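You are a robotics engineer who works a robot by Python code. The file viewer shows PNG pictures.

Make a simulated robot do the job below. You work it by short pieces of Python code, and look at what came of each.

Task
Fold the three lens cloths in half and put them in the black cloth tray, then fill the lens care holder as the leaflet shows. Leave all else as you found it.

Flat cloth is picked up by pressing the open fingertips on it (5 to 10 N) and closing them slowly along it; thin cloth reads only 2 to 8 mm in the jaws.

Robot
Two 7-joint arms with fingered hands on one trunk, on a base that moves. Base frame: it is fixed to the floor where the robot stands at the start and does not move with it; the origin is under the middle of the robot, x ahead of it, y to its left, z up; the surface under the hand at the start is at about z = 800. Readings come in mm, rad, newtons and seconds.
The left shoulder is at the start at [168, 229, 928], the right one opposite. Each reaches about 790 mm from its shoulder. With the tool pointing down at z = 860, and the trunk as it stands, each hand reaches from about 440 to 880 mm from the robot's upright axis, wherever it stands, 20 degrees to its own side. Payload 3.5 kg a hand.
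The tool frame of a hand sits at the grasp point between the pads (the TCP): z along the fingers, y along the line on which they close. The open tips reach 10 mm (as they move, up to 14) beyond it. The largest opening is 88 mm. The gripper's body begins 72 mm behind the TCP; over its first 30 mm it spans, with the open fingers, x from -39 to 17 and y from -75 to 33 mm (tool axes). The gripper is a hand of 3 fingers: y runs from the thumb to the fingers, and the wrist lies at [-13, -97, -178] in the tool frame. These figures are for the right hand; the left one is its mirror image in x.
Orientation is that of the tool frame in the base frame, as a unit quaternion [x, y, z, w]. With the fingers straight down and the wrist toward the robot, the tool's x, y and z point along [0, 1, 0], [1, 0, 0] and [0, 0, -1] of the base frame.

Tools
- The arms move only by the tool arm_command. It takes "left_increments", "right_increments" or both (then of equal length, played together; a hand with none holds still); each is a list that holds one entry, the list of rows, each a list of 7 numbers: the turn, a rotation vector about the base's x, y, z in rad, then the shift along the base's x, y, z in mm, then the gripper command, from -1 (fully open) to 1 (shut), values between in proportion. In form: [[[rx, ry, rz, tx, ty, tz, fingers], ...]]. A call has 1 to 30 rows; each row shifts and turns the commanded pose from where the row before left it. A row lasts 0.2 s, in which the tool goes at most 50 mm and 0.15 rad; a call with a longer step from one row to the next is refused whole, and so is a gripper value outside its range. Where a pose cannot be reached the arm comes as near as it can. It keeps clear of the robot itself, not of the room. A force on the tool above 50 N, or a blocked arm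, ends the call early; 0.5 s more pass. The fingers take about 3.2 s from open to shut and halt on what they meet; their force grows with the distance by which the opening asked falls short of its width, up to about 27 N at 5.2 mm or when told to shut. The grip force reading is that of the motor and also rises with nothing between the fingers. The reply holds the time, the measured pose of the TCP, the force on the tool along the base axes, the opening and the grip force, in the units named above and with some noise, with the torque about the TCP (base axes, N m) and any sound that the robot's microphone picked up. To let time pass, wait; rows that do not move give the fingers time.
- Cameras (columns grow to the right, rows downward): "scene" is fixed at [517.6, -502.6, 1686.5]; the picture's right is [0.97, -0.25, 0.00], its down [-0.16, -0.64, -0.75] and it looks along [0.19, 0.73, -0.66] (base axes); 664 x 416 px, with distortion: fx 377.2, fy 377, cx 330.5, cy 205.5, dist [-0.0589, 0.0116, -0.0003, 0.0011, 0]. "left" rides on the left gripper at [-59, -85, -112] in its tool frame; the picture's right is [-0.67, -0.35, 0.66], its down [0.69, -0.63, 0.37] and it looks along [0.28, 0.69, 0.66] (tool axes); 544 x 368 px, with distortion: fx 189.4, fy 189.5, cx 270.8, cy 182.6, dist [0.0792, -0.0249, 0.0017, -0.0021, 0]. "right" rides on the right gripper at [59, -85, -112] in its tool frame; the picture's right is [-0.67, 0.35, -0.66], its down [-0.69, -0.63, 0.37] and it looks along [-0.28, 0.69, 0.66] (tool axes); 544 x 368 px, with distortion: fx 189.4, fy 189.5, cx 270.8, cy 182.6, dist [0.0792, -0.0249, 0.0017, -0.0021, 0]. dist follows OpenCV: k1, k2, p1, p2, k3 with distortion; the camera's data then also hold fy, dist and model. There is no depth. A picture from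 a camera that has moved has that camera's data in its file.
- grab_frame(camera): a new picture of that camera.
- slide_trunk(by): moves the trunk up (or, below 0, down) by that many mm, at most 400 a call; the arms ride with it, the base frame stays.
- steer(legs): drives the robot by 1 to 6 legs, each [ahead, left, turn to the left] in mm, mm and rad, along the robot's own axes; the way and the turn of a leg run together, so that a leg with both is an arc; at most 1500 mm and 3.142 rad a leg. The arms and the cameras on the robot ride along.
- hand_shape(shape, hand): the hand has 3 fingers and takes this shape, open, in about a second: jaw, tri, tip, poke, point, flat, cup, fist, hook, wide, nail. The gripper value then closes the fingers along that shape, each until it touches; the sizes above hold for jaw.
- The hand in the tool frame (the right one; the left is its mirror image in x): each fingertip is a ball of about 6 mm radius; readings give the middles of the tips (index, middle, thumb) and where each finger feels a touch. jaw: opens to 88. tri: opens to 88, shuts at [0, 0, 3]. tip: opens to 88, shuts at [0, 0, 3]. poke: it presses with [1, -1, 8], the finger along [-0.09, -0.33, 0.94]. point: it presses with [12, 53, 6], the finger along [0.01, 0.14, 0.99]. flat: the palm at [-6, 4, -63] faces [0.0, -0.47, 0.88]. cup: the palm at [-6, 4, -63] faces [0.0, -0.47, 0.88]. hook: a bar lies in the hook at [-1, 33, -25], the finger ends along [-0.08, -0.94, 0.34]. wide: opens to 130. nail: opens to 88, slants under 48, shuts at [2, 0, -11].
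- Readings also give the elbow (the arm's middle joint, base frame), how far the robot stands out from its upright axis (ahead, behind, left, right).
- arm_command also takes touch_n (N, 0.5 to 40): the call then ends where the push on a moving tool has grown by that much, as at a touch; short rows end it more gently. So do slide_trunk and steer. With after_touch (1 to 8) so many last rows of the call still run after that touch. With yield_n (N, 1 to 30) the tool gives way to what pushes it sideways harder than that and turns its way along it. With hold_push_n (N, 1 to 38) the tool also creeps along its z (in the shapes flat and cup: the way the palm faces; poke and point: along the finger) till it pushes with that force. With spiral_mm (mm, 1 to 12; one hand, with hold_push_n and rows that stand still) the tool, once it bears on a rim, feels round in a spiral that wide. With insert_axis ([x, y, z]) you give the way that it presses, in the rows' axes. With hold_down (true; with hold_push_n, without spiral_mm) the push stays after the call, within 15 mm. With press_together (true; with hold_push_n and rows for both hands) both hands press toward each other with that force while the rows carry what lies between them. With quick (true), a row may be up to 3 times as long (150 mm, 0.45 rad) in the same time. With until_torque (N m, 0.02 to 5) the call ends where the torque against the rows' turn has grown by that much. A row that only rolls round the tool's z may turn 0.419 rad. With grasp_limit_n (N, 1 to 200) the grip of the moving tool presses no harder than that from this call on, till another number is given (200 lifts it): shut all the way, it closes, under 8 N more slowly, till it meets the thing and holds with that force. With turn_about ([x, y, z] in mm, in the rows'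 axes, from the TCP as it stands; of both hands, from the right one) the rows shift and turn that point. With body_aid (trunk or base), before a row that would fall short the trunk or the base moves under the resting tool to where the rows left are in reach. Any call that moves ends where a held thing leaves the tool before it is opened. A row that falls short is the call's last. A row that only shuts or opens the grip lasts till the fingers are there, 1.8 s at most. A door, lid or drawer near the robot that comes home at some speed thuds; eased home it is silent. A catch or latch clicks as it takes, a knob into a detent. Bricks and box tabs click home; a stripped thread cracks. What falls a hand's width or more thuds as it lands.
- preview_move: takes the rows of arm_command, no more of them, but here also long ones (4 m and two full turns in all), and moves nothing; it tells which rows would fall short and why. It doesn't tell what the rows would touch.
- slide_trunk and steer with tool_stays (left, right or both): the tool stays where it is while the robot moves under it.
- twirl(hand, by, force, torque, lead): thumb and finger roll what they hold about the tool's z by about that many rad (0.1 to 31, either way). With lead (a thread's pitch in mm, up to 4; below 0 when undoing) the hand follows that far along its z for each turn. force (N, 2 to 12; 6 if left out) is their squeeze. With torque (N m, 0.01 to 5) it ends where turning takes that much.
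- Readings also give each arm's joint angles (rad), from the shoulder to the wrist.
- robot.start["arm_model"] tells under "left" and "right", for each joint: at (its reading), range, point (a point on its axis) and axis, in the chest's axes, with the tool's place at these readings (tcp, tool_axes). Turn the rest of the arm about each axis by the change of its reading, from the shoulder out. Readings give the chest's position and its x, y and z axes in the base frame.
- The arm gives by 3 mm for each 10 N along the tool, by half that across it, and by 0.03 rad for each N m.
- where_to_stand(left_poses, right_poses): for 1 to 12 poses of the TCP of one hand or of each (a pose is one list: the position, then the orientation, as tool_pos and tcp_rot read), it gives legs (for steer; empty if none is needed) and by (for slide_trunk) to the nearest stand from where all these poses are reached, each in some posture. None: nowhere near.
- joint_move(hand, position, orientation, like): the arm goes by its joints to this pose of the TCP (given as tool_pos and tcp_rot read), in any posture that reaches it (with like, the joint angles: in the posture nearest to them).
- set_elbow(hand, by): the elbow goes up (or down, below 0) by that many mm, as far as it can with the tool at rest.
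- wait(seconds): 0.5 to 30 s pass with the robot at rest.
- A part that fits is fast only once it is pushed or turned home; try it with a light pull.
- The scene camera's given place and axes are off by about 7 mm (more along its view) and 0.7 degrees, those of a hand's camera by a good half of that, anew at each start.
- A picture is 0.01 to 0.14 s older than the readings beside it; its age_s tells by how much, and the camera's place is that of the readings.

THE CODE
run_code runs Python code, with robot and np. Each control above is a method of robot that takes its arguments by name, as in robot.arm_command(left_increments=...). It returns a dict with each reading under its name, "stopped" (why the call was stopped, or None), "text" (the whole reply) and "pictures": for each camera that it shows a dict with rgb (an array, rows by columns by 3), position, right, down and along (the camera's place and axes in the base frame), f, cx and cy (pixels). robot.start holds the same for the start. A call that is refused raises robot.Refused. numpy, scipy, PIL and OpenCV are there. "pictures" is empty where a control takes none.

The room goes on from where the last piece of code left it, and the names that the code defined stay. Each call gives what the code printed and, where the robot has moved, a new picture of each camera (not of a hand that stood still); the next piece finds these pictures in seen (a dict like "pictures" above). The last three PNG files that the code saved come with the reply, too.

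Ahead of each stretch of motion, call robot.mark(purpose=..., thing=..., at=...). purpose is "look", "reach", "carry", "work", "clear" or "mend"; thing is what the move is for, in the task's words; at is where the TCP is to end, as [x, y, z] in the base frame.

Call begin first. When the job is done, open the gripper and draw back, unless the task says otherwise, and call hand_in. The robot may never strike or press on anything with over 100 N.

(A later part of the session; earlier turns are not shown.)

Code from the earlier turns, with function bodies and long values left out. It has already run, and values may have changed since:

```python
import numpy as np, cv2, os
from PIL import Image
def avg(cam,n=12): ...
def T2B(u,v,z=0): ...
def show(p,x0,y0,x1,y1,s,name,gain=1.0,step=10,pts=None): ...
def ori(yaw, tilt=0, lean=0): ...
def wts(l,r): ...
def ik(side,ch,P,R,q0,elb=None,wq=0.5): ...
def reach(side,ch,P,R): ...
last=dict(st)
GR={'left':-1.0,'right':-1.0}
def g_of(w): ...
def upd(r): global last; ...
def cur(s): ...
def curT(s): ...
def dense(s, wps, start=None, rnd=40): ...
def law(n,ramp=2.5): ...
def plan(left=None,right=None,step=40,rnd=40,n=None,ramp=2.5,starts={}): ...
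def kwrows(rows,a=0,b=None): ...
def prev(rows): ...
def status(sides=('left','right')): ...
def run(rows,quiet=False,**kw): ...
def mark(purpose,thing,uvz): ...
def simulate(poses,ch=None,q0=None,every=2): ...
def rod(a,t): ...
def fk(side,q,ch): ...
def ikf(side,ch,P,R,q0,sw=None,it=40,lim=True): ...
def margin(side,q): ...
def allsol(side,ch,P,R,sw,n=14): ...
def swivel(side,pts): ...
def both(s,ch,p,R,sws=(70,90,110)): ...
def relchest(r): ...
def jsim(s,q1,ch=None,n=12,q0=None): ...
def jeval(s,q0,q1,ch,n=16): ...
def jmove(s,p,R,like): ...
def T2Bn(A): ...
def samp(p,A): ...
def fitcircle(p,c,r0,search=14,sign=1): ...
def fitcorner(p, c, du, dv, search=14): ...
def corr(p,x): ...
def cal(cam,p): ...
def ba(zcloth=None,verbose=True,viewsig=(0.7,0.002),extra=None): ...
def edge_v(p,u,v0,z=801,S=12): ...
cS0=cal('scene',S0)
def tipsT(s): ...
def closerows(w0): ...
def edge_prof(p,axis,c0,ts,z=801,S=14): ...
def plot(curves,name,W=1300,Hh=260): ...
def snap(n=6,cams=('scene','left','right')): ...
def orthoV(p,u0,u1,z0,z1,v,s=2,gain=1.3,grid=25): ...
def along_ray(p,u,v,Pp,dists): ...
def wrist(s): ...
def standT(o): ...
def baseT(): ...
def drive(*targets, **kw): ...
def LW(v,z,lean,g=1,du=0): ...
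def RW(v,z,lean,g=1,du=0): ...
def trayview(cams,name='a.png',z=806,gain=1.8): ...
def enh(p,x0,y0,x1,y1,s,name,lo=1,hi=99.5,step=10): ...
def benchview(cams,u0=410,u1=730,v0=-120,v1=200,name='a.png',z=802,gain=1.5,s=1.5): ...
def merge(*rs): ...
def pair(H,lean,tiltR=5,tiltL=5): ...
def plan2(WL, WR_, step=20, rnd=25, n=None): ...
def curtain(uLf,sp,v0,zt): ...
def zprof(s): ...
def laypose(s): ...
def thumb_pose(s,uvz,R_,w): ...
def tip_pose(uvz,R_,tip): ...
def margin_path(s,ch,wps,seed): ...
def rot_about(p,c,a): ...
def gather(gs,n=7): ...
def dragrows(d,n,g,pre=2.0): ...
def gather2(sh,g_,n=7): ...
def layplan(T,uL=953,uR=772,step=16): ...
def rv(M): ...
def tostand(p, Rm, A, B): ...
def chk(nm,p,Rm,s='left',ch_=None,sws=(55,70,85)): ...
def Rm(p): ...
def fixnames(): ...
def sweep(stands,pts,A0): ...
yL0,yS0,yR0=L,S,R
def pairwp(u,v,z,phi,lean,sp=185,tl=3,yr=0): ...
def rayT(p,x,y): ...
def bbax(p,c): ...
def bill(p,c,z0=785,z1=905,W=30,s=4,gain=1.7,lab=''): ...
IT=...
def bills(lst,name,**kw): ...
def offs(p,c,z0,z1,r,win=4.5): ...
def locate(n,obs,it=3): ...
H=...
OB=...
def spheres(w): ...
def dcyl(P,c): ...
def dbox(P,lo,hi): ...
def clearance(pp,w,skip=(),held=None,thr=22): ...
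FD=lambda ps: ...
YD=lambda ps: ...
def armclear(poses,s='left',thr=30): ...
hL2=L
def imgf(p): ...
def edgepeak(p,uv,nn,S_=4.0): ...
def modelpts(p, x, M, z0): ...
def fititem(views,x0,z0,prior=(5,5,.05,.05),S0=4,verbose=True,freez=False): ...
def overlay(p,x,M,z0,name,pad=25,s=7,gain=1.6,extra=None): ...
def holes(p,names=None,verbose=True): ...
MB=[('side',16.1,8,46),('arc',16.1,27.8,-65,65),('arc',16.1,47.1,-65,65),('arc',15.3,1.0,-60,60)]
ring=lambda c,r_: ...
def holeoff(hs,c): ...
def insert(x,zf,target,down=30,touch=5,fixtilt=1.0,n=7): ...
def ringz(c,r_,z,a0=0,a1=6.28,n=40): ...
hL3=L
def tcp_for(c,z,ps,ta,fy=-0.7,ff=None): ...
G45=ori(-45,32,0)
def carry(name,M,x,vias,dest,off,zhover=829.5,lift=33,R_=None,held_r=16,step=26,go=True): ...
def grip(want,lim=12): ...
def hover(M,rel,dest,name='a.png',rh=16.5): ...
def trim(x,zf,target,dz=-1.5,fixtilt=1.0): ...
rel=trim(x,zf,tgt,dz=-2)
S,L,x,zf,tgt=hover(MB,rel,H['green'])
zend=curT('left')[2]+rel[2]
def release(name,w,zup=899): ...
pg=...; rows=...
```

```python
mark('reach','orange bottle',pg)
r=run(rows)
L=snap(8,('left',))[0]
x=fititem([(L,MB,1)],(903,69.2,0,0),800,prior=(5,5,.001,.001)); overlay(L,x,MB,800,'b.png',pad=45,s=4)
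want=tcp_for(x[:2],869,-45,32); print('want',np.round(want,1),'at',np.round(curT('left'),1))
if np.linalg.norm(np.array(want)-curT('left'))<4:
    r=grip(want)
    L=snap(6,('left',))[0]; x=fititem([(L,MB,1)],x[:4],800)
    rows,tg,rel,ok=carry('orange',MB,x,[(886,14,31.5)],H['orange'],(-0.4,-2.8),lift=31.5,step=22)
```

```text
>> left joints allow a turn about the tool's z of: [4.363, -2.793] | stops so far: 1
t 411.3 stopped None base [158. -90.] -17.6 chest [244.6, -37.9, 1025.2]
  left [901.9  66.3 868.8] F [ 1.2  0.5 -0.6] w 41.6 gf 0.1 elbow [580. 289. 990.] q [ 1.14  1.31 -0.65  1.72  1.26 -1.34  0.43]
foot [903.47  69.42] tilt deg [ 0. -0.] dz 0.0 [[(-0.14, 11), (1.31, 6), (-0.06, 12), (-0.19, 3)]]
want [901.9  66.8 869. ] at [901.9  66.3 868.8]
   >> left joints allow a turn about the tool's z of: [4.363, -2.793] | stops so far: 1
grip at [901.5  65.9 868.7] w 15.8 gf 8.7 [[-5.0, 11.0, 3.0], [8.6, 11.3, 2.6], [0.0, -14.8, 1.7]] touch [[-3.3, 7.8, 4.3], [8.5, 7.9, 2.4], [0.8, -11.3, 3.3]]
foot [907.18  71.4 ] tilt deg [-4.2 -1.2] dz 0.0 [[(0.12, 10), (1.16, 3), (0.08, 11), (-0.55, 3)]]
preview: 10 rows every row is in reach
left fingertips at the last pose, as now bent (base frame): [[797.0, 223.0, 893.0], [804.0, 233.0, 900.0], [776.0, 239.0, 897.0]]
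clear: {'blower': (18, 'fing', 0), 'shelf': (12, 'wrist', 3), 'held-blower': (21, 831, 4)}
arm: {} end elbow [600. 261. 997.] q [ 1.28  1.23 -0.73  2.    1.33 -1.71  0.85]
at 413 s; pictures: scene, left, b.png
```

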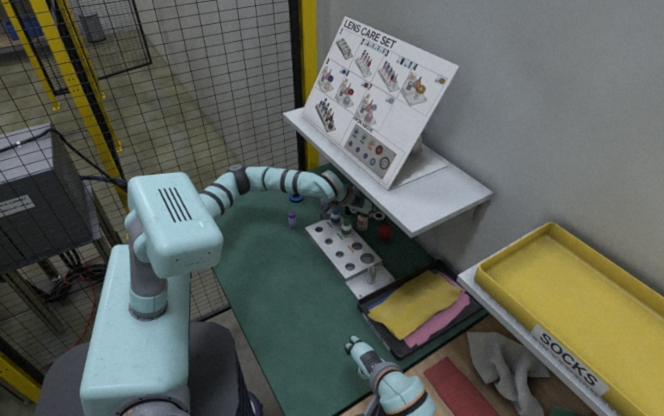

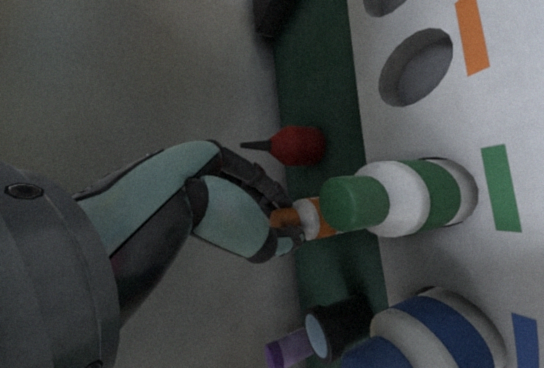

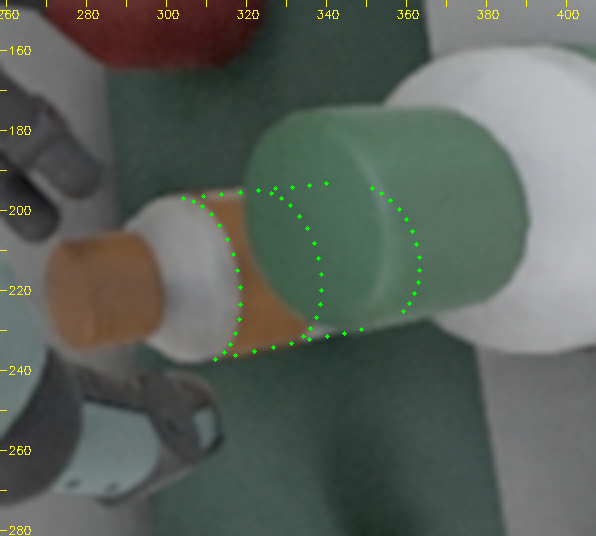

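```python
c0=curT('left'); x=np.array([c0[0]+2.8,c0[1]+4.8,0,0])
rows,tg,rel,ok=carry('orange',MB,x,[(884,16,31.5)],H['orange'],(0,-2.0),lift=31.5,step=22)
if ok:
    mark('carry','orange bottle',(tg[0],tg[1],tg[2]-22))
    r=run(rows); S,L,x,zf,tgt=hover(MB,rel,H['orange'])
```

```text
preview: 9 rows every row is in reach
left fingertips at the last pose, as now bent (base frame): [[800.0, 225.0, 893.0], [807.0, 236.0, 900.0], [779.0, 241.0, 897.0]]
clear: {'blower': (18, 'fing', 0), 'shelf': (13, 'wrist', 3)}
arm: {} end elbow [600. 261. 997.] q [ 1.28  1.23 -0.73  1.99  1.33 -1.7   0.83]
   >> left joints allow a turn about the tool's z of: [2.269, -1.047] | stops so far: 1
t 415.6 stopped None base [158. -90.] -17.6 chest [244.5, -38.1, 1025.2]
  left [825.  -12.2 898.3] F [ 2.3  0.9 -1.8] w 14.3 gf 8.2 elbow [600. 264. 999.] q [ 1.28  1.24 -0.72  2.01  1.34 -1.71  0.85]
foot [827.88  -6.52] tilt deg [-2.3 -1. ] dz 0.0 [[(-0.04, 17), (-0.03, 11), (-0.0, 11), (-0.03, 13)]]
{'green': ([2.5, -0.5], np.float64(0.3)), 'orange': ([-0.2, -2.1], np.float64(0.6)), 'blower': ([-0.5, -2.3], np.float64(0.9)), 'v2': ([-0.7, -2.0], np.float64(0.9)), 'v3': ([-0.5, -2.0], np.float64(1.0)), 'loupe': ([-0.4, -2.0], np.float64(1.0))}
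zf 829.6 hole [827.26  -7.61] err [0.62 1.09]
at 416 s; pictures: scene, left, a.png
```

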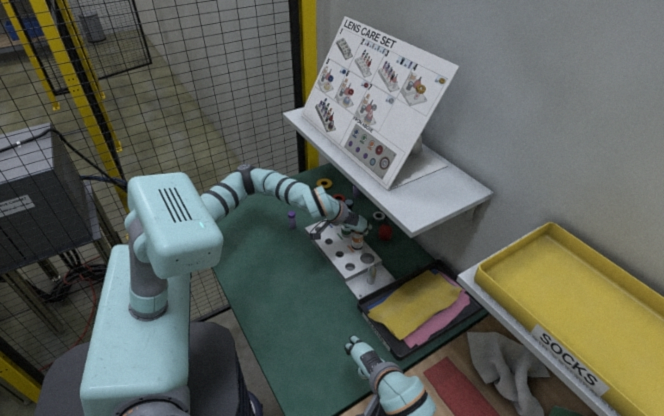

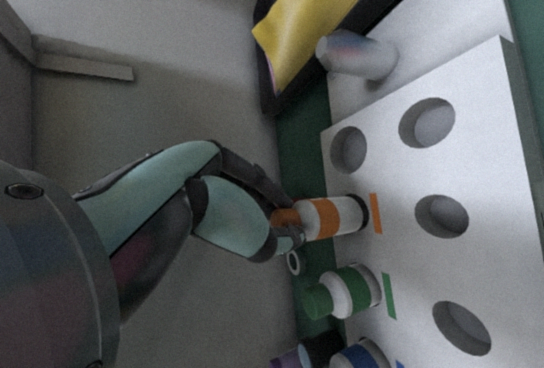

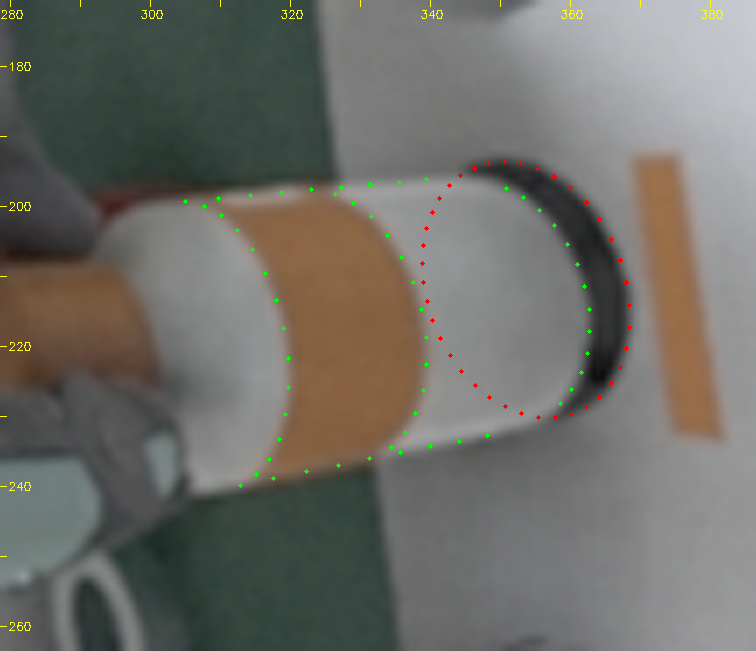

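```python
r=insert(x,zf,tgt,down=zf-807.3+4,n=6)
zend=curT('left')[2]+rel[2]; print('foot z',round(zend,1))
if zend<808.8:
    release('orange bottle',44); OB['orange']=[*H['orange'],16.3,882.5]
    MBL=[('side',20.8,7,32),('arc',19.8,1.5,-60,60)]
    x=fititem([(hL3,MBL,1)],(942,0,0,0),800,prior=(5,5,.001,.001))
    bills([('blower',hL3),('blower',L)],'a.png')
    G22=ori(-45,22,0); g=g_of(58); c0=curT('left')
    pg=tcp_for((942.2,-1.3),831,-45,22,fy=-0.3)
    OB['blower']=[942,-1,21,838]; OB['cone']=[942,-1,14,850]; OB['nozzle']=[942,-1,4.5,885]
    rows,poses=plan(left=[((c0[0],c0[1],899),G45,GR['left']),((885,-22,893),G45,g),((pg[0]-4,pg[1]-4,868),G22,g),(pg,G22,g)],step=24,rnd=14)
    o=prev(rows); clearance(poses['left'],56); armclear(poses)
```

```text
trim [2.09 0.11 0.21] turn [-1.   2.3  0. ]
   >> left joints allow a turn about the tool's z of: [2.443, -1.047] | stops so far: 1 | stopped in row 7 (left hand): the force on the tool changed by as much as was asked; the commanded pose now lies on the row's line, as far along as the tool got
STOPPED stopped in row 7 (left hand): the force on the tool changed by as much as was asked; the commanded pose now lies on the row's line, as far along as the tool got
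t 417.7 stopped stopped in row 7 (left hand): the force on the tool changed by as much as was asked; the commanded pose now lies on the row's line, as far along as the tool got base [158. -90.] -17.6 chest [244.4, -38.3, 1025.1]
  left [827.3 -12.8 876.3] F [ 0.4  1.2 -0.3] w 15.4 gf 11.5 elbow [598. 263. 989.] q [ 1.24  1.23 -0.72  1.98  1.32 -1.66  0.82]
foot z 807.6
   >> left joints allow a turn about the tool's z of: [2.443, -1.047] | stops so far: 1
open 43.1
foot [940.08  -0.15] tilt deg [-0.  0.] dz -0.0 [[(0.09, 18), (0.05, 9)]]
preview: 10 rows every row is in reach
left fingertips at the last pose, as now bent (base frame): [[921.0, 261.0, 825.0], [929.0, 273.0, 831.0], [874.0, 291.0, 828.0]]
clear: {'orange': (5, 'tip', 3), 'blower': (6, 'tip', 9), 'cone': (13, 'tip', 9), 'nozzle': (7, 'body', 9)}
arm: {} end elbow [619. 213. 958.] q [ 1.27  1.02 -0.7   1.36  1.29 -1.3   0.32]
at 419 s; pictures: scene, left, a.png
```

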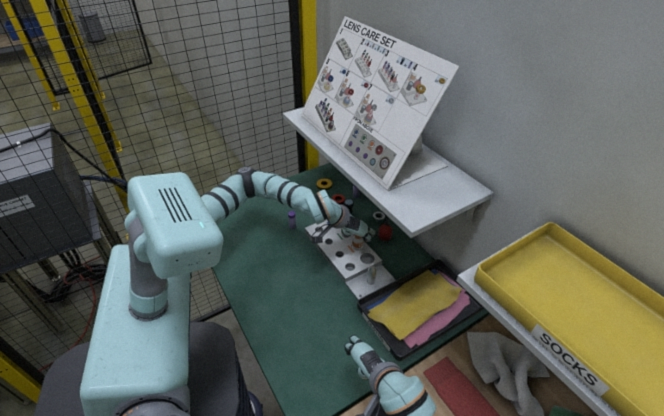

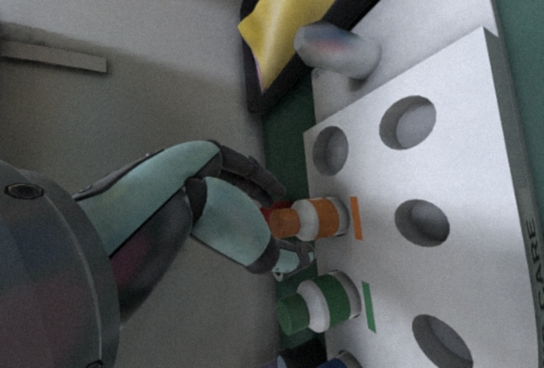

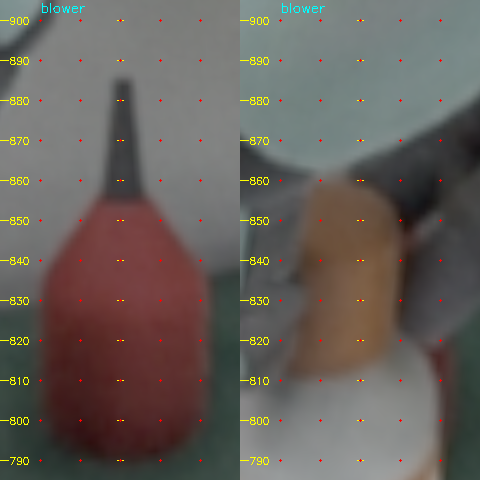

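```python
pg=tcp_for((941.5,-1.0),831,-45,22,fy=-0.3)
rows,poses=plan(left=[((c0[0],c0[1],900),G45,GR['left']),((890,-22,898),G45,g),((pg[0]-4,pg[1]-4,866),G22,g),(pg,G22,g)],step=24,rnd=12)
o=prev(rows); clearance(poses['left'],56); armclear(poses)
mark('reach','red blower',pg)
r=run(rows)
L=snap(8,('left',))[0]
MBL=[('side',20.8,7,32),('arc',19.8,1.5,-60,60),('side',3.3,62,80)]
x=fititem([(L,MBL,1)],(941.5,-1,0,0),800,prior=(5,5,.001,.001)); overlay(L,x,MBL,800,'b.png',pad=45,s=5)
want=tcp_for(x[:2],831,-45,22,fy=-0.3); print('want',np.round(want,1),'at',np.round(curT('left'),1),np.round(tipsT('left'),1))
```

```text
preview: 10 rows every row is in reach
left fingertips at the last pose, as now bent (base frame): [[921.0, 261.0, 825.0], [928.0, 273.0, 831.0], [873.0, 291.0, 828.0]]
clear: {'orange': (7, 'tip', 0), 'blower': (7, 'tip', 9), 'cone': (13, 'fing', 9), 'nozzle': (7, 'body', 9), 'shelf': (17, 'wrist', 4)}
arm: {} end elbow [618. 214. 958.] q [ 1.27  1.02 -0.7   1.36  1.29 -1.3   0.32]
   >> left joints allow a turn about the tool's z of: [1.047, -2.269] | stops so far: 1
t 421.7 stopped None base [158. -90.] -17.6 chest [244.8, -38.1, 1025.2]
  left [940.3  -2.6 830.6] F [ 1.2  1.5 -1. ] w 58.8 gf 0.1 elbow [617. 218. 960.] q [ 1.26  1.03 -0.69  1.39  1.29 -1.31  0.34]
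foot [941.51  -2.05] tilt deg [ 0. -0.] dz 0.0 [[(0.04, 17), (-0.06, 13), (0.51, 6)]]
want [939.9  -4.  831. ] at [940.3  -2.6 830.6] [[961.6 -28.9 825.5]
 [972.9 -19.9 830.6]
 [915.8  24.2 828.3]]
at 422 s; pictures: scene, left, b.png
```

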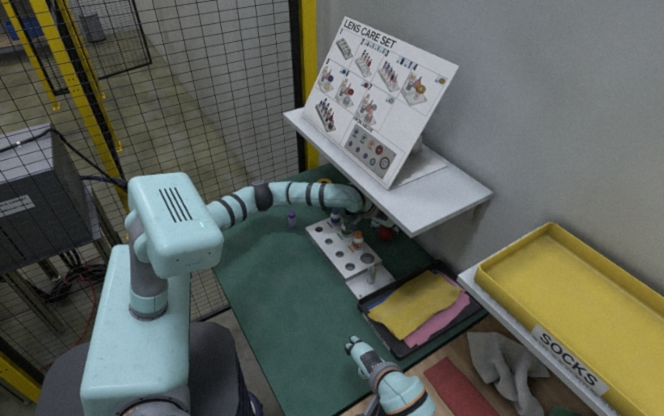

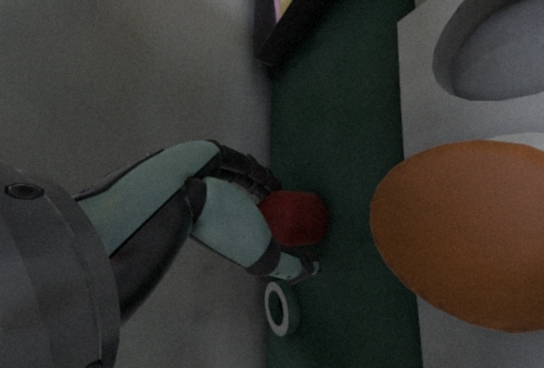

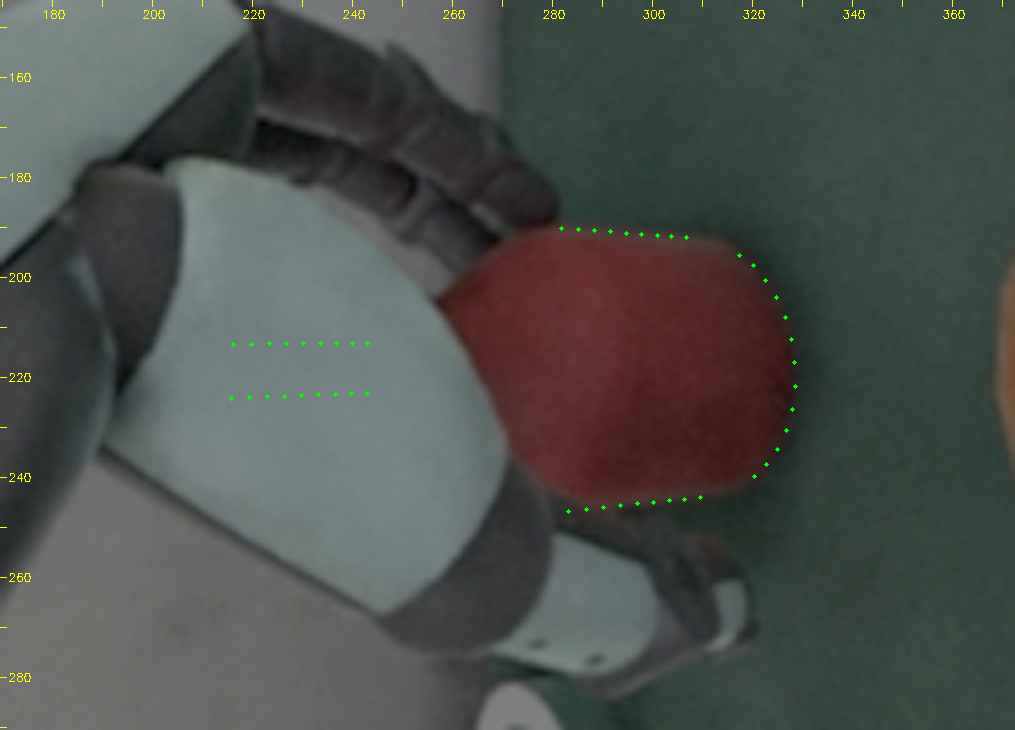

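```python
hL4=L
r=grip(want)
MBL=[('side',20.8,7,28),('arc',19.8,1.5,-60,60)]
L=snap(8,('left',))[0]; x=fititem([(L,MBL,1)],x[:4],800,prior=(5,5,.02,.02)); overlay(L,x,MBL,800,'b.png',pad=45,s=5)
for k in ('cone','nozzle'): OB.pop(k,None)
rows,tg,rel,ok=carry('blower',MBL,x,[(888,-56,32)],H['blower'],(-0.6,-2.3),lift=32,step=22,held_r=21)
print(np.round(tipsT('left'),1))
```

```text
>> left joints allow a turn about the tool's z of: [1.047, -2.269] | stops so far: 1
grip at [939.6  -4.1 830.6] w 33.1 gf 8.9 [[-4.7, 21.3, 2.4], [8.7, 22.4, 2.6], [0.3, -23.5, 3.0]] touch [[-3.6, 17.0, 4.4], [8.5, 17.7, 3.2], [0.8, -19.0, 3.3]]
foot [940.48  -0.39] tilt deg [0.1 1.1] dz -0.0 [[(-0.12, 12), (0.12, 7)]]
preview: 10 rows every row is in reach
left fingertips at the last pose, as now bent (base frame): [[824.0, 167.0, 856.0], [831.0, 178.0, 862.0], [787.0, 191.0, 859.0]]
clear: {'orange': (17, 'th', 6), 'held-orange': (21, 832, 8)}
arm: {} end elbow [617. 224. 969.] q [ 1.29  1.07 -0.75  1.87  1.32 -1.64  0.88]
[[952.3 -21.6 826.6]
 [961.9 -13.5 831.4]
 [923.9  13.5 827.9]]
at 424 s; pictures: scene, left, b.png
```

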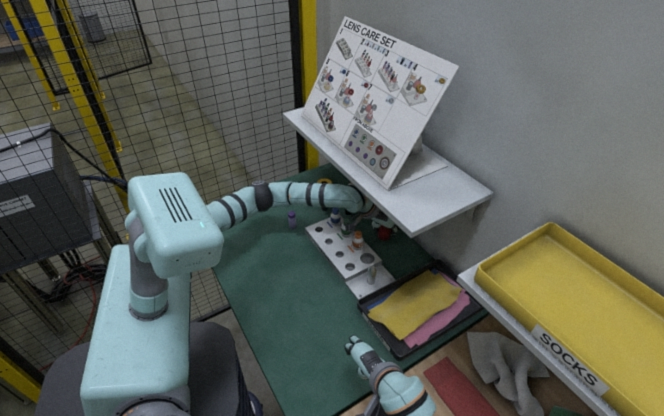

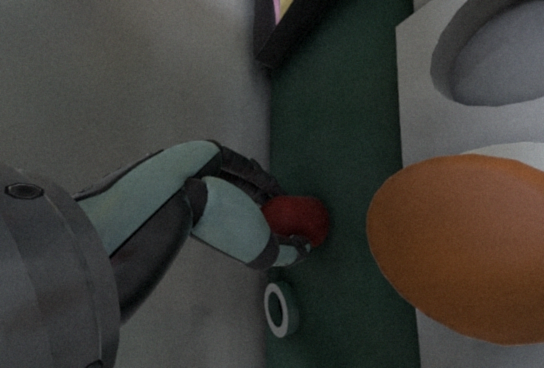

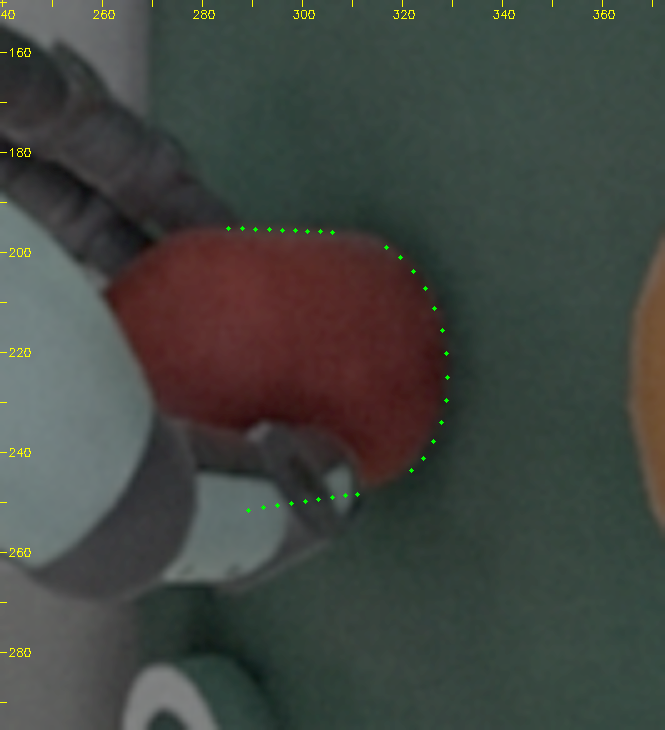

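```python
uv=modelpts(L,x,[('side',20.8,7,28,(1,))],800)[0]; sgn=1 if uv[:,1].mean()<220 else -1; print(sgn)
MBL=[('side',20.8,6,33,(sgn,)),('arc',19.8,1.5,-65,65)]
mark('carry','red blower',(tg[0],tg[1],tg[2]-22))
r=run(rows); S,L,x,zf,tgt=hover(MBL,rel,H['blower'],rh=21.5)
show(S,340,225,400,280,12,'b.png',1.6)
```

```text
1
   >> left joints allow a turn about the tool's z of: [2.269, -1.047] | stops so far: 1
t 426.3 stopped None base [158. -90.] -17.6 chest [244.7, -38.3, 1025.1]
  left [824.1 -68.3 860.5] F [ 2.   0.4 -1.4] w 28.6 gf 8.9 elbow [616. 226. 971.] q [ 1.29  1.08 -0.75  1.89  1.33 -1.66  0.9 ]
foot [830.65 -63.18] tilt deg [-16.9  -0.2] dz -0.0 [[(-0.05, 9), (0.08, 7)]]
{'orange': ([-1.0, -2.1], np.float64(0.5)), 'blower': ([-0.1, -2.3], np.float64(0.6)), 'v3': ([-0.8, -2.0], np.float64(0.6)), 'loupe': ([-0.7, -2.1], np.float64(1.0))}
zf 829.9 hole [825.5  -64.34] err [5.15 1.16]
at 426 s; pictures: scene, left, a.png, b.png
```

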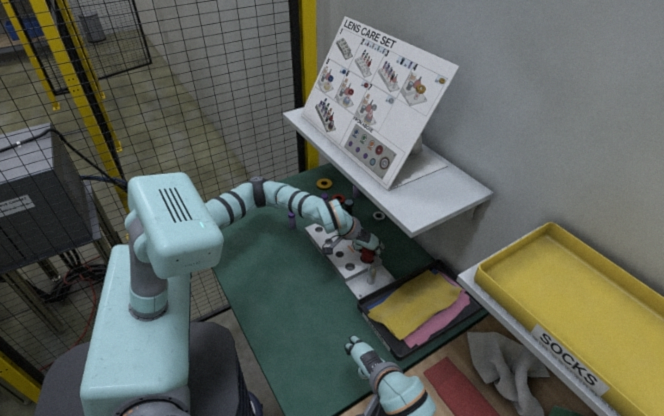

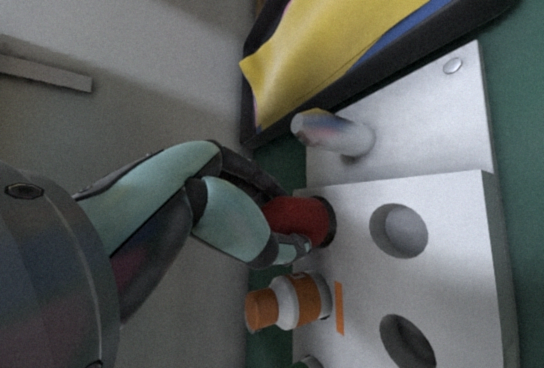

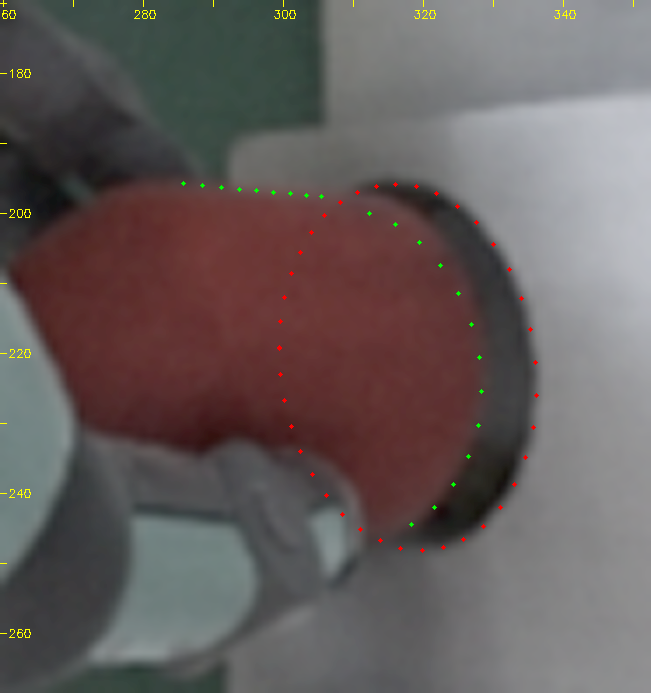

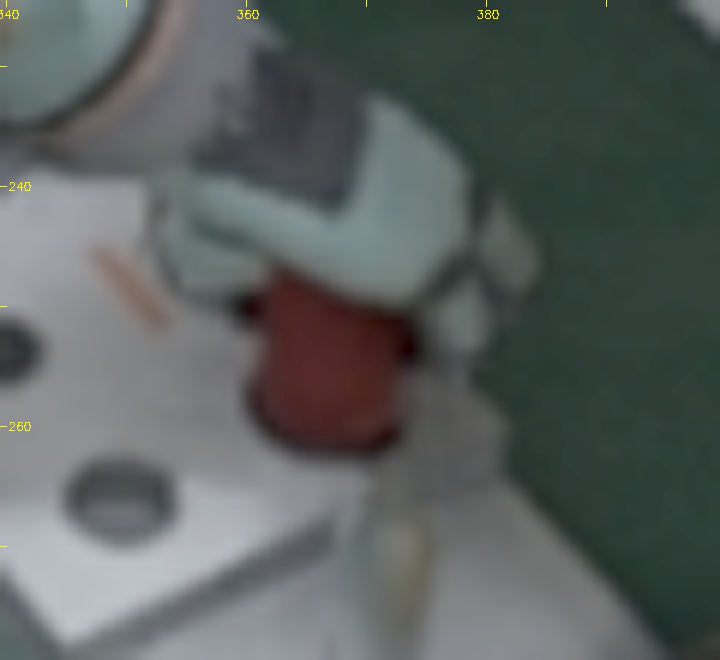

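```python
def chroma(p,wv):
    q=dict(p); im=imgf(p); c=im@np.array(wv,np.float32)/(im.sum(-1)+25)*200; q['f32']=np.repeat(c[...,None],3,-1); return q
Lc=chroma(L,(1,-.5,-.5)); h4=chroma(hL4,(1,-.5,-.5))
MBL=[('side',20.8,6,33,(sgn,)),('arc',19.8,1.5,-65,65),('arc',20.6,3.5,60,80)]
x4=fititem([(h4,MBL,1)],(941.5,-2,0,0),800,prior=(5,5,.001,.001))
c1=curT('left')
x=fititem([(Lc,MBL,1)],(c1[0]+rel[0],c1[1]+rel[1],0,0),zf,prior=(5,5,.02,.02)); print('hole',tgt)
overlay(L,x,MBL,zf,'a.png',extra=ringz(tgt,21.5,825.4),s=9)
MS=[('side',20.8,6,26),('arc',19.8,1.5,-60,60)]
xs=fititem([(chroma(S,(1,-.5,-.5)),MS,1)],(826.2,-62.2,0,0),zf,prior=(5,5,.02,.02),S0=2.5); print('scene err',xs[:2]-H['blower'])
xs0=fititem([(chroma(cS0,(1,-.5,-.5)),MS,1)],(*IT['blower'],0,0),800,prior=(5,5,.001,.001),S0=2.5); print('scene bias',xs0[:2]-IT['blower'])
```

```text
foot [941.47  -2.4 ] tilt deg [0. 0.] dz 0.0 [[(-0.16, 9), (-0.1, 11), (0.18, 13)]]
foot [826.36 -62.9 ] tilt deg [-0.5 -1.2] dz -0.0 [[(-0.18, 9), (0.01, 6), (0.02, 8)]]
hole [825.49687876 -64.34141808]
foot [826.44 -62.95] tilt deg [-0.1  0.1] dz -0.0 [[(-0.51, 2), (-0.04, 12)]]
scene err [ 0.24325472 -0.7525853 ]
foot [943.45   1.86] tilt deg [-0.  0.] dz 0.0 [[(0.02, 18), (-0.01, 13)]]
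scene bias [1.73278109 1.33871764]
at 426 s; pictures: a.png
```

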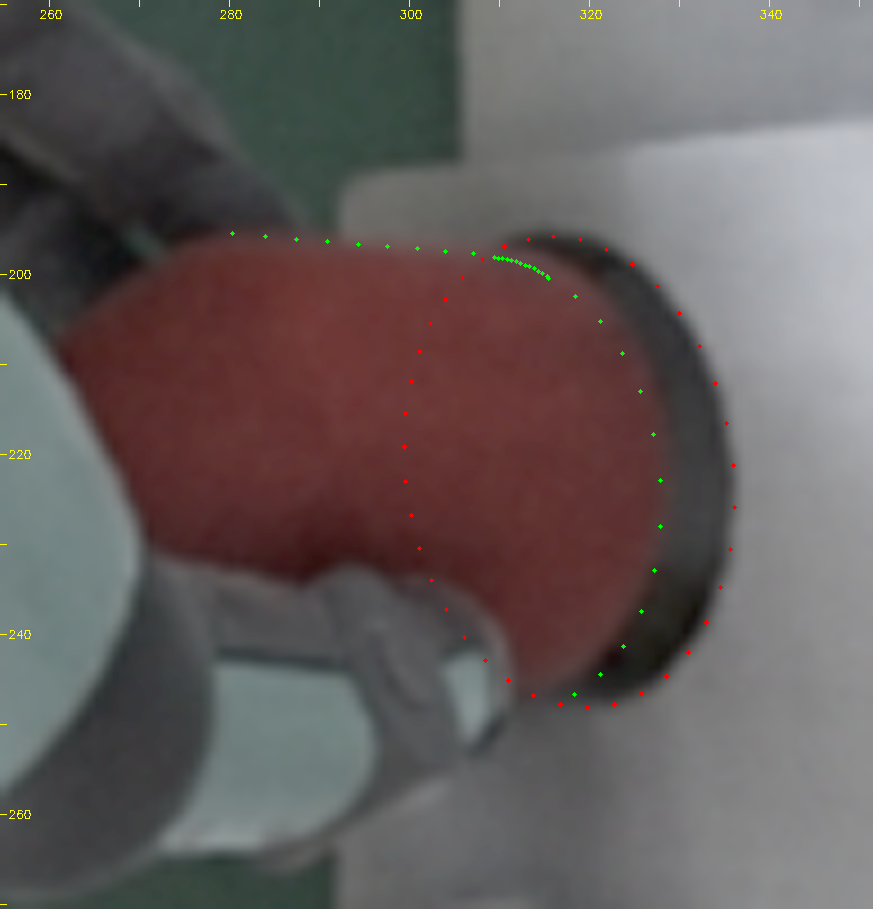

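```python
L=cal('left',avg('left',20)[0])
def chan(p,wv):
    q=dict(p); q['f32']=np.repeat((imgf(p)@np.array(wv,np.float32))[...,None],3,-1); return q
im=imgf(L)[185:260,270:345]; out=[]
for wv,lo,hi in (((1,0,0),10,90),((0,1,0),5,50)):
    a=cv2.resize(im@np.array(wv,np.float32),None,fx=10,fy=10,interpolation=cv2.INTER_CUBIC); out.append(np.clip((a-lo)/(hi-lo)*255,0,255).astype(np.uint8))
Image.fromarray(np.hstack(out)).save('a.png')
for MM_ in ([('side',20.8,8,20,(sgn,)),('arc',19.8,1.5,-65,65)],[('side',20.8,8,20,(sgn,)),('arc',20.4,2.5,-65,65)]):
    x4=fititem([(chan(hL4,(1,0,0)),MM_,1)],(941.5,-2,0,0),800,prior=(5,5,.001,.001))
    x=fititem([(chan(L,(1,0,0)),MM_,1)],(825.5,-64,0,0),zf,prior=(5,5,.003,.003),S0=3)
overlay(L,x,MM_,zf,'b.png',extra=ringz(tgt,21.5,825.4),s=9); print(tgt)
```

```text
foot [941.97  -2.2 ] tilt deg [0. 0.] dz 0.0 [[(0.07, 9), (0.05, 9)]]
foot [825.42 -64.52] tilt deg [-0.  0.] dz -0.0 [[(-0.36, 6), (0.15, 9)]]
foot [941.79  -2.18] tilt deg [0. 0.] dz 0.0 [[(0.07, 9), (-0.01, 10)]]
foot [825.05 -64.34] tilt deg [-0. -0.] dz -0.0 [[(-0.18, 6), (0.03, 7)]]
[825.49687876 -64.34141808]
at 426 s; pictures: a.png, b.png
```

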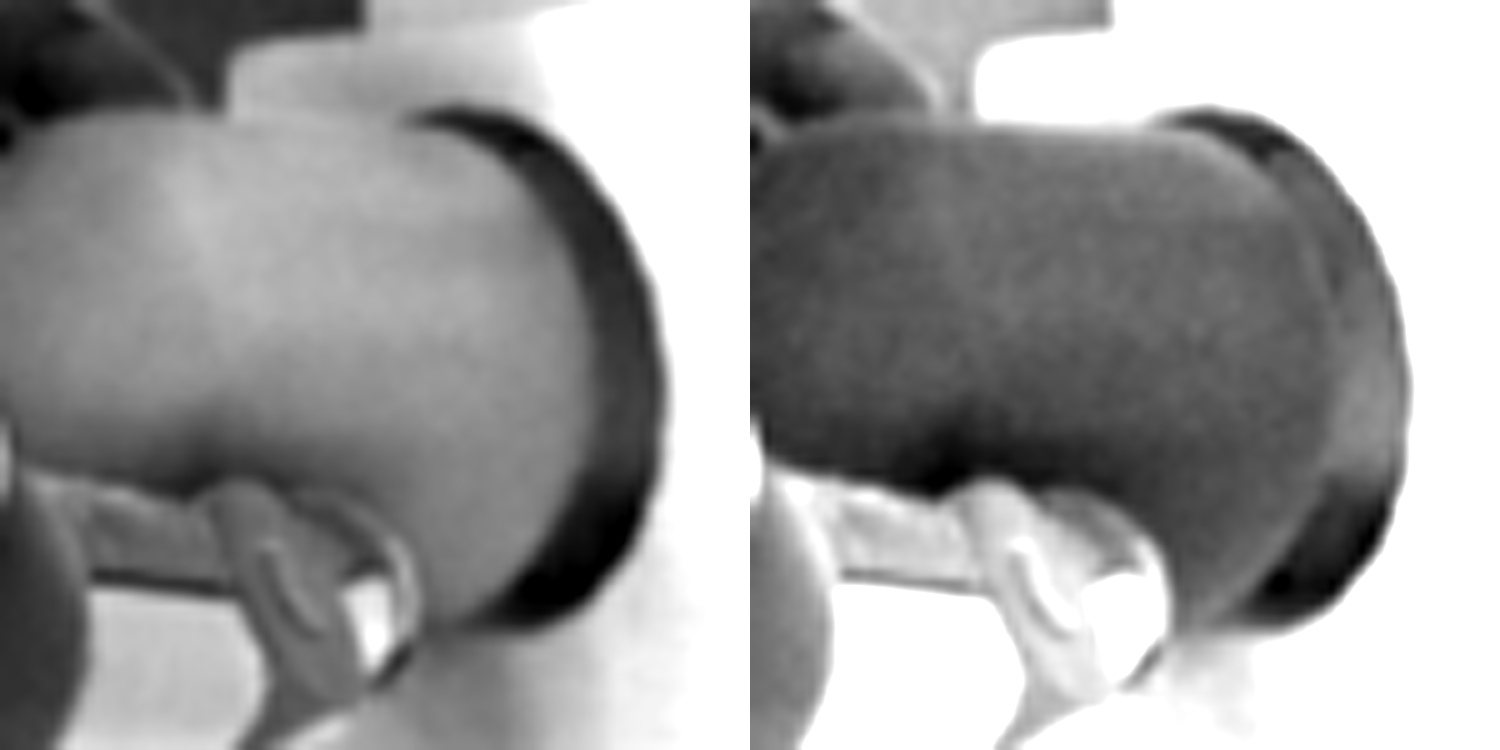

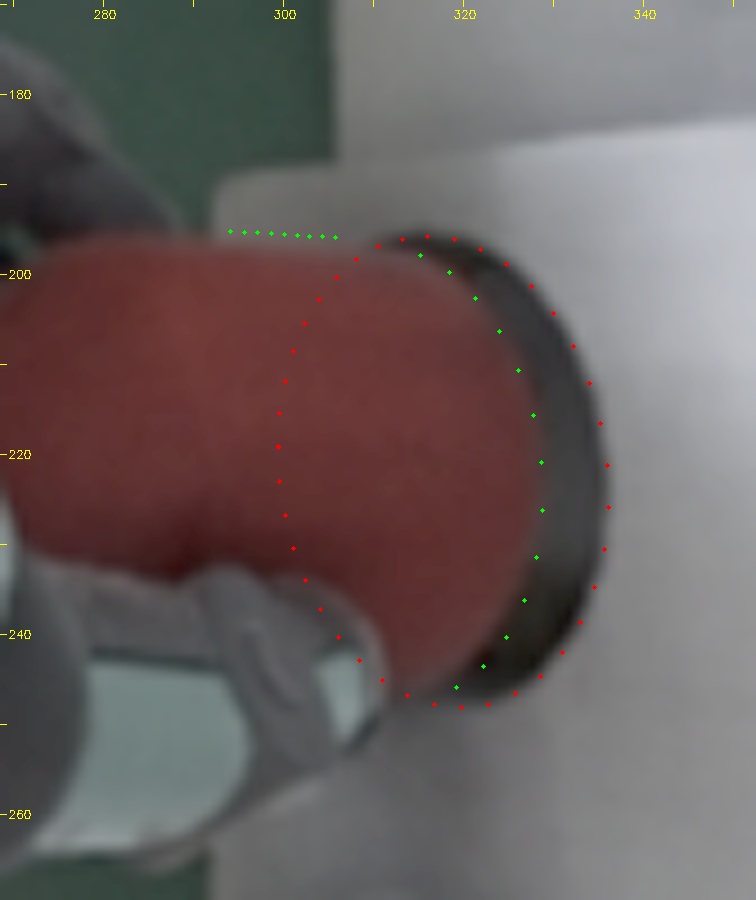

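```python
x=np.array([tgt[0]-0.1,tgt[1]+0.6,0,0])
r=insert(x,zf,tgt,down=zf-807.3+4,n=6)
zend=curT('left')[2]+rel[2]; print('foot z',round(zend,1),np.round(tipsT('left'),1),last.get('left_touch'))
S,L=snap(8,('scene','left'))
show(L,240,160,380,290,7,'a.png',1.6)
```

```text
trim [ 0.1 -0.6  0. ] turn [0. 0. 0.]
   >> left joints allow a turn about the tool's z of: [2.443, -1.222] | stops so far: 1 | stopped in row 7 (left hand): the force on the tool changed by as much as was asked; the commanded pose now lies on the row's line, as far along as the tool got
STOPPED stopped in row 7 (left hand): the force on the tool changed by as much as was asked; the commanded pose now lies on the row's line, as far along as the tool got
t 428.4 stopped stopped in row 7 (left hand): the force on the tool changed by as much as was asked; the commanded pose now lies on the row's line, as far along as the tool got base [158. -90.] -17.6 chest [244.5, -38.4, 1025.1]
  left [824.6 -69.  838.6] F [ 0.1  0.1 -0.5] w 29.2 gf 10.0 elbow [613. 226. 959.] q [ 1.25  1.06 -0.76  1.88  1.27 -1.62  0.89]
foot z 808.0 [[837.2 -84.7 834.4]
 [846.5 -77.3 839.5]
 [808.3 -52.8 835.7]] [[-3.8, 15.8, 4.8], [7.5, 16.7, 3.1], [0.0, -18.9, 2.9]]
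at 428 s; pictures: scene, left, a.png
```

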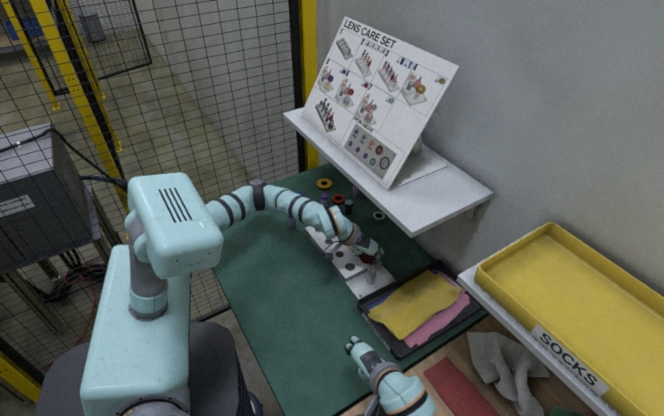

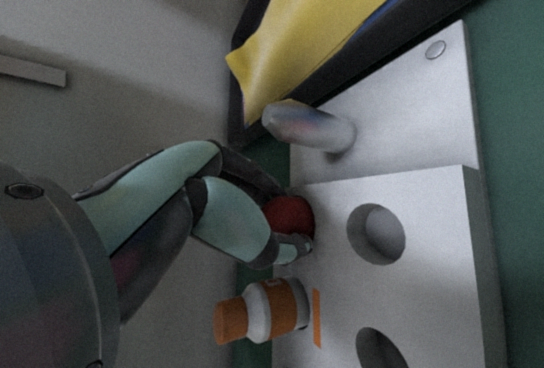

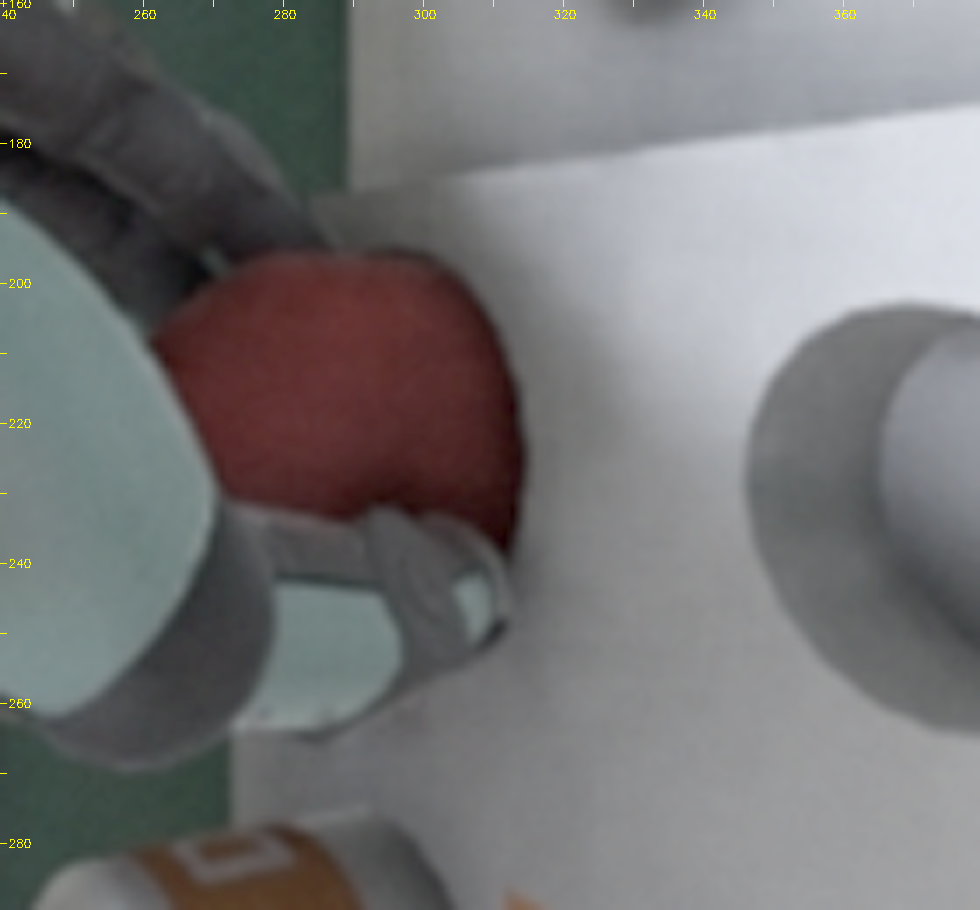

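```python
hL5=L
release('red blower',56,890)
OB['blower']=[*H['blower'],21,845]; OB['cone']=[*H['blower'],14,857]; OB['nozzle']=[*H['blower'],4.5,893]
MV=[('side',12.2,6,48),('arc',11.6,0.8,-60,60),('arc',11.7,51.5,-60,60)]
x=fititem([(hL2,MV,1)],(706.2,192.8,0,0),800,prior=(5,5,.001,.001)); overlay(hL2,x,MV,800,'a.png')
x2=fititem([(yL0,MV,1)],(705.6,193.7,0,0),800,prior=(5,5,.001,.001))
c0=curT('left'); g=g_of(42); pg=tcp_for((706.2,192.9),846,-45,22,fy=-1.0)
rows,poses=plan(left=[((c0[0]-3,c0[1]-2,884),G22,GR['left']),((762,-60,892),G22,GR['left']),((720,90,892),G22,g),((pg[0],pg[1]-2,884),G22,g),(pg,G22,g)],step=36,rnd=20)
o=prev(rows); clearance(poses['left'],54); armclear(poses)
```

```text
>> left joints allow a turn about the tool's z of: [2.443, -1.222] | stops so far: 1
open 57.6
foot [706.86 192.98] tilt deg [0. 0.] dz -0.0 [[(0.04, 18), (1.71, 4), (-0.01, 12)]]
foot [706.53 193.44] tilt deg [-0.  0.] dz -0.0 [[(0.07, 17), (0.02, 4), (0.04, 13)]]
preview: 14 rows every row is in reach
left fingertips at the last pose, as now bent (base frame): [[645.0, 372.0, 840.0], [652.0, 384.0, 847.0], [586.0, 408.0, 843.0]]
clear: {'blower': (3, 'tip', 0), 'vA': (12, 'tip', 12), 'cone': (10, 'tip', 0), 'nozzle': (11, 'tip', 2), 'holder': (12, 'tip', 0)}
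arm: {} end elbow [ 399.  354. 1174.] q [ 0.99  2.26 -1.12  2.34  1.13 -0.42  0.57]
at 430 s; pictures: scene, left, a.png
```

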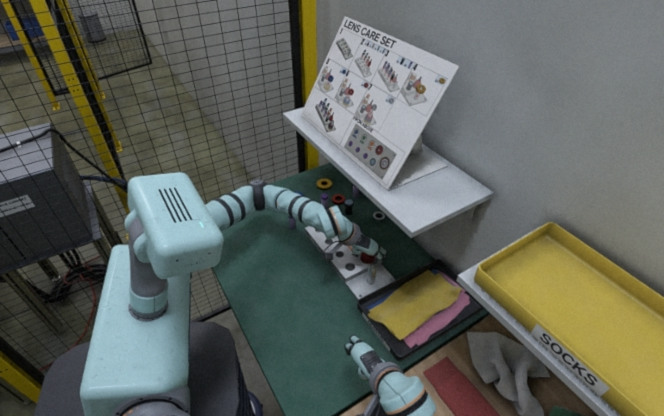

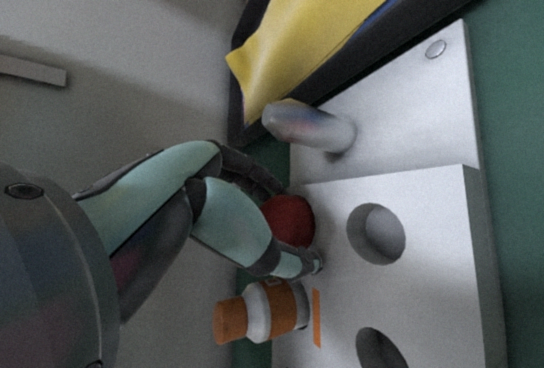

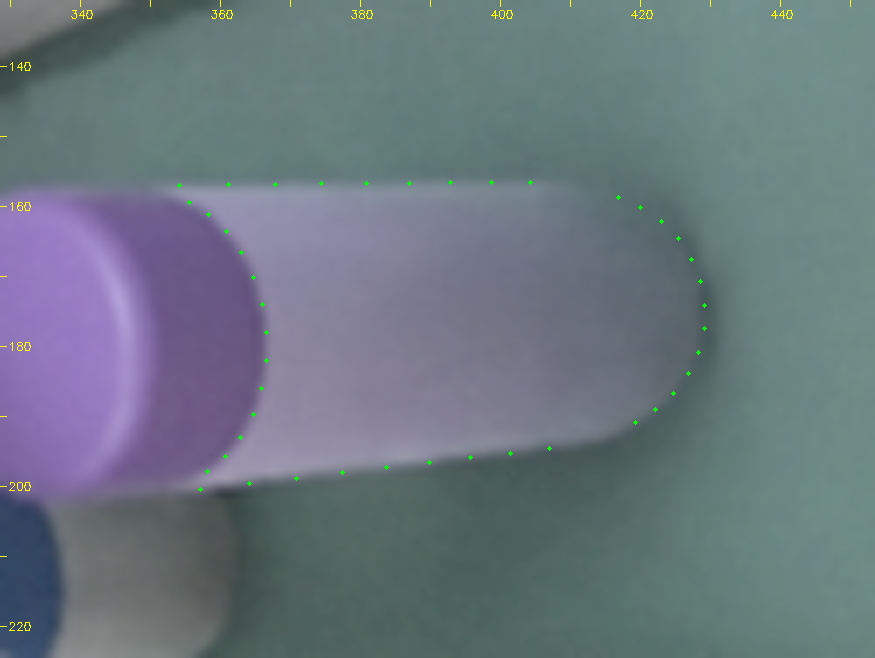

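```python
MV=[('side',12.2,6,48),('arc',11.4,0.6,-60,60),('arc',11.7,51.0,-60,60)]
mark('reach','purple vial',pg)
r=run(rows)
L=snap(8,('left',))[0]; hL6=L
x=fititem([(L,MV,1)],(706.2,192.9,0,0),800,prior=(5,5,.001,.001)); overlay(L,x,MV,800,'b.png',pad=45,s=5)
want=tcp_for(x[:2],846,-45,22,fy=-1.0); print('want',np.round(want,1),'at',np.round(curT('left'),1))
```

```text
>> left joints allow a turn about the tool's z of: [0.0, -0.524] | stops so far: 1
t 433.5 stopped None base [158. -90.] -17.6 chest [243.5, -37.8, 1025.2]
  left [704.7 189.9 845.6] F [ 1.4  0.6 -0.7] w 41.8 gf 0.0 elbow [ 398.  346. 1187.] q [ 0.88  2.3  -1.03  2.36  1.05 -0.36  0.65]
foot [707.07 193.26] tilt deg [-0.  0.] dz 0.0 [[(0.0, 12), (-0.09, 7), (-0.01, 13)]]
want [706.  190.8 846. ] at [704.7 189.9 845.6]
at 434 s; pictures: scene, left, b.png
```

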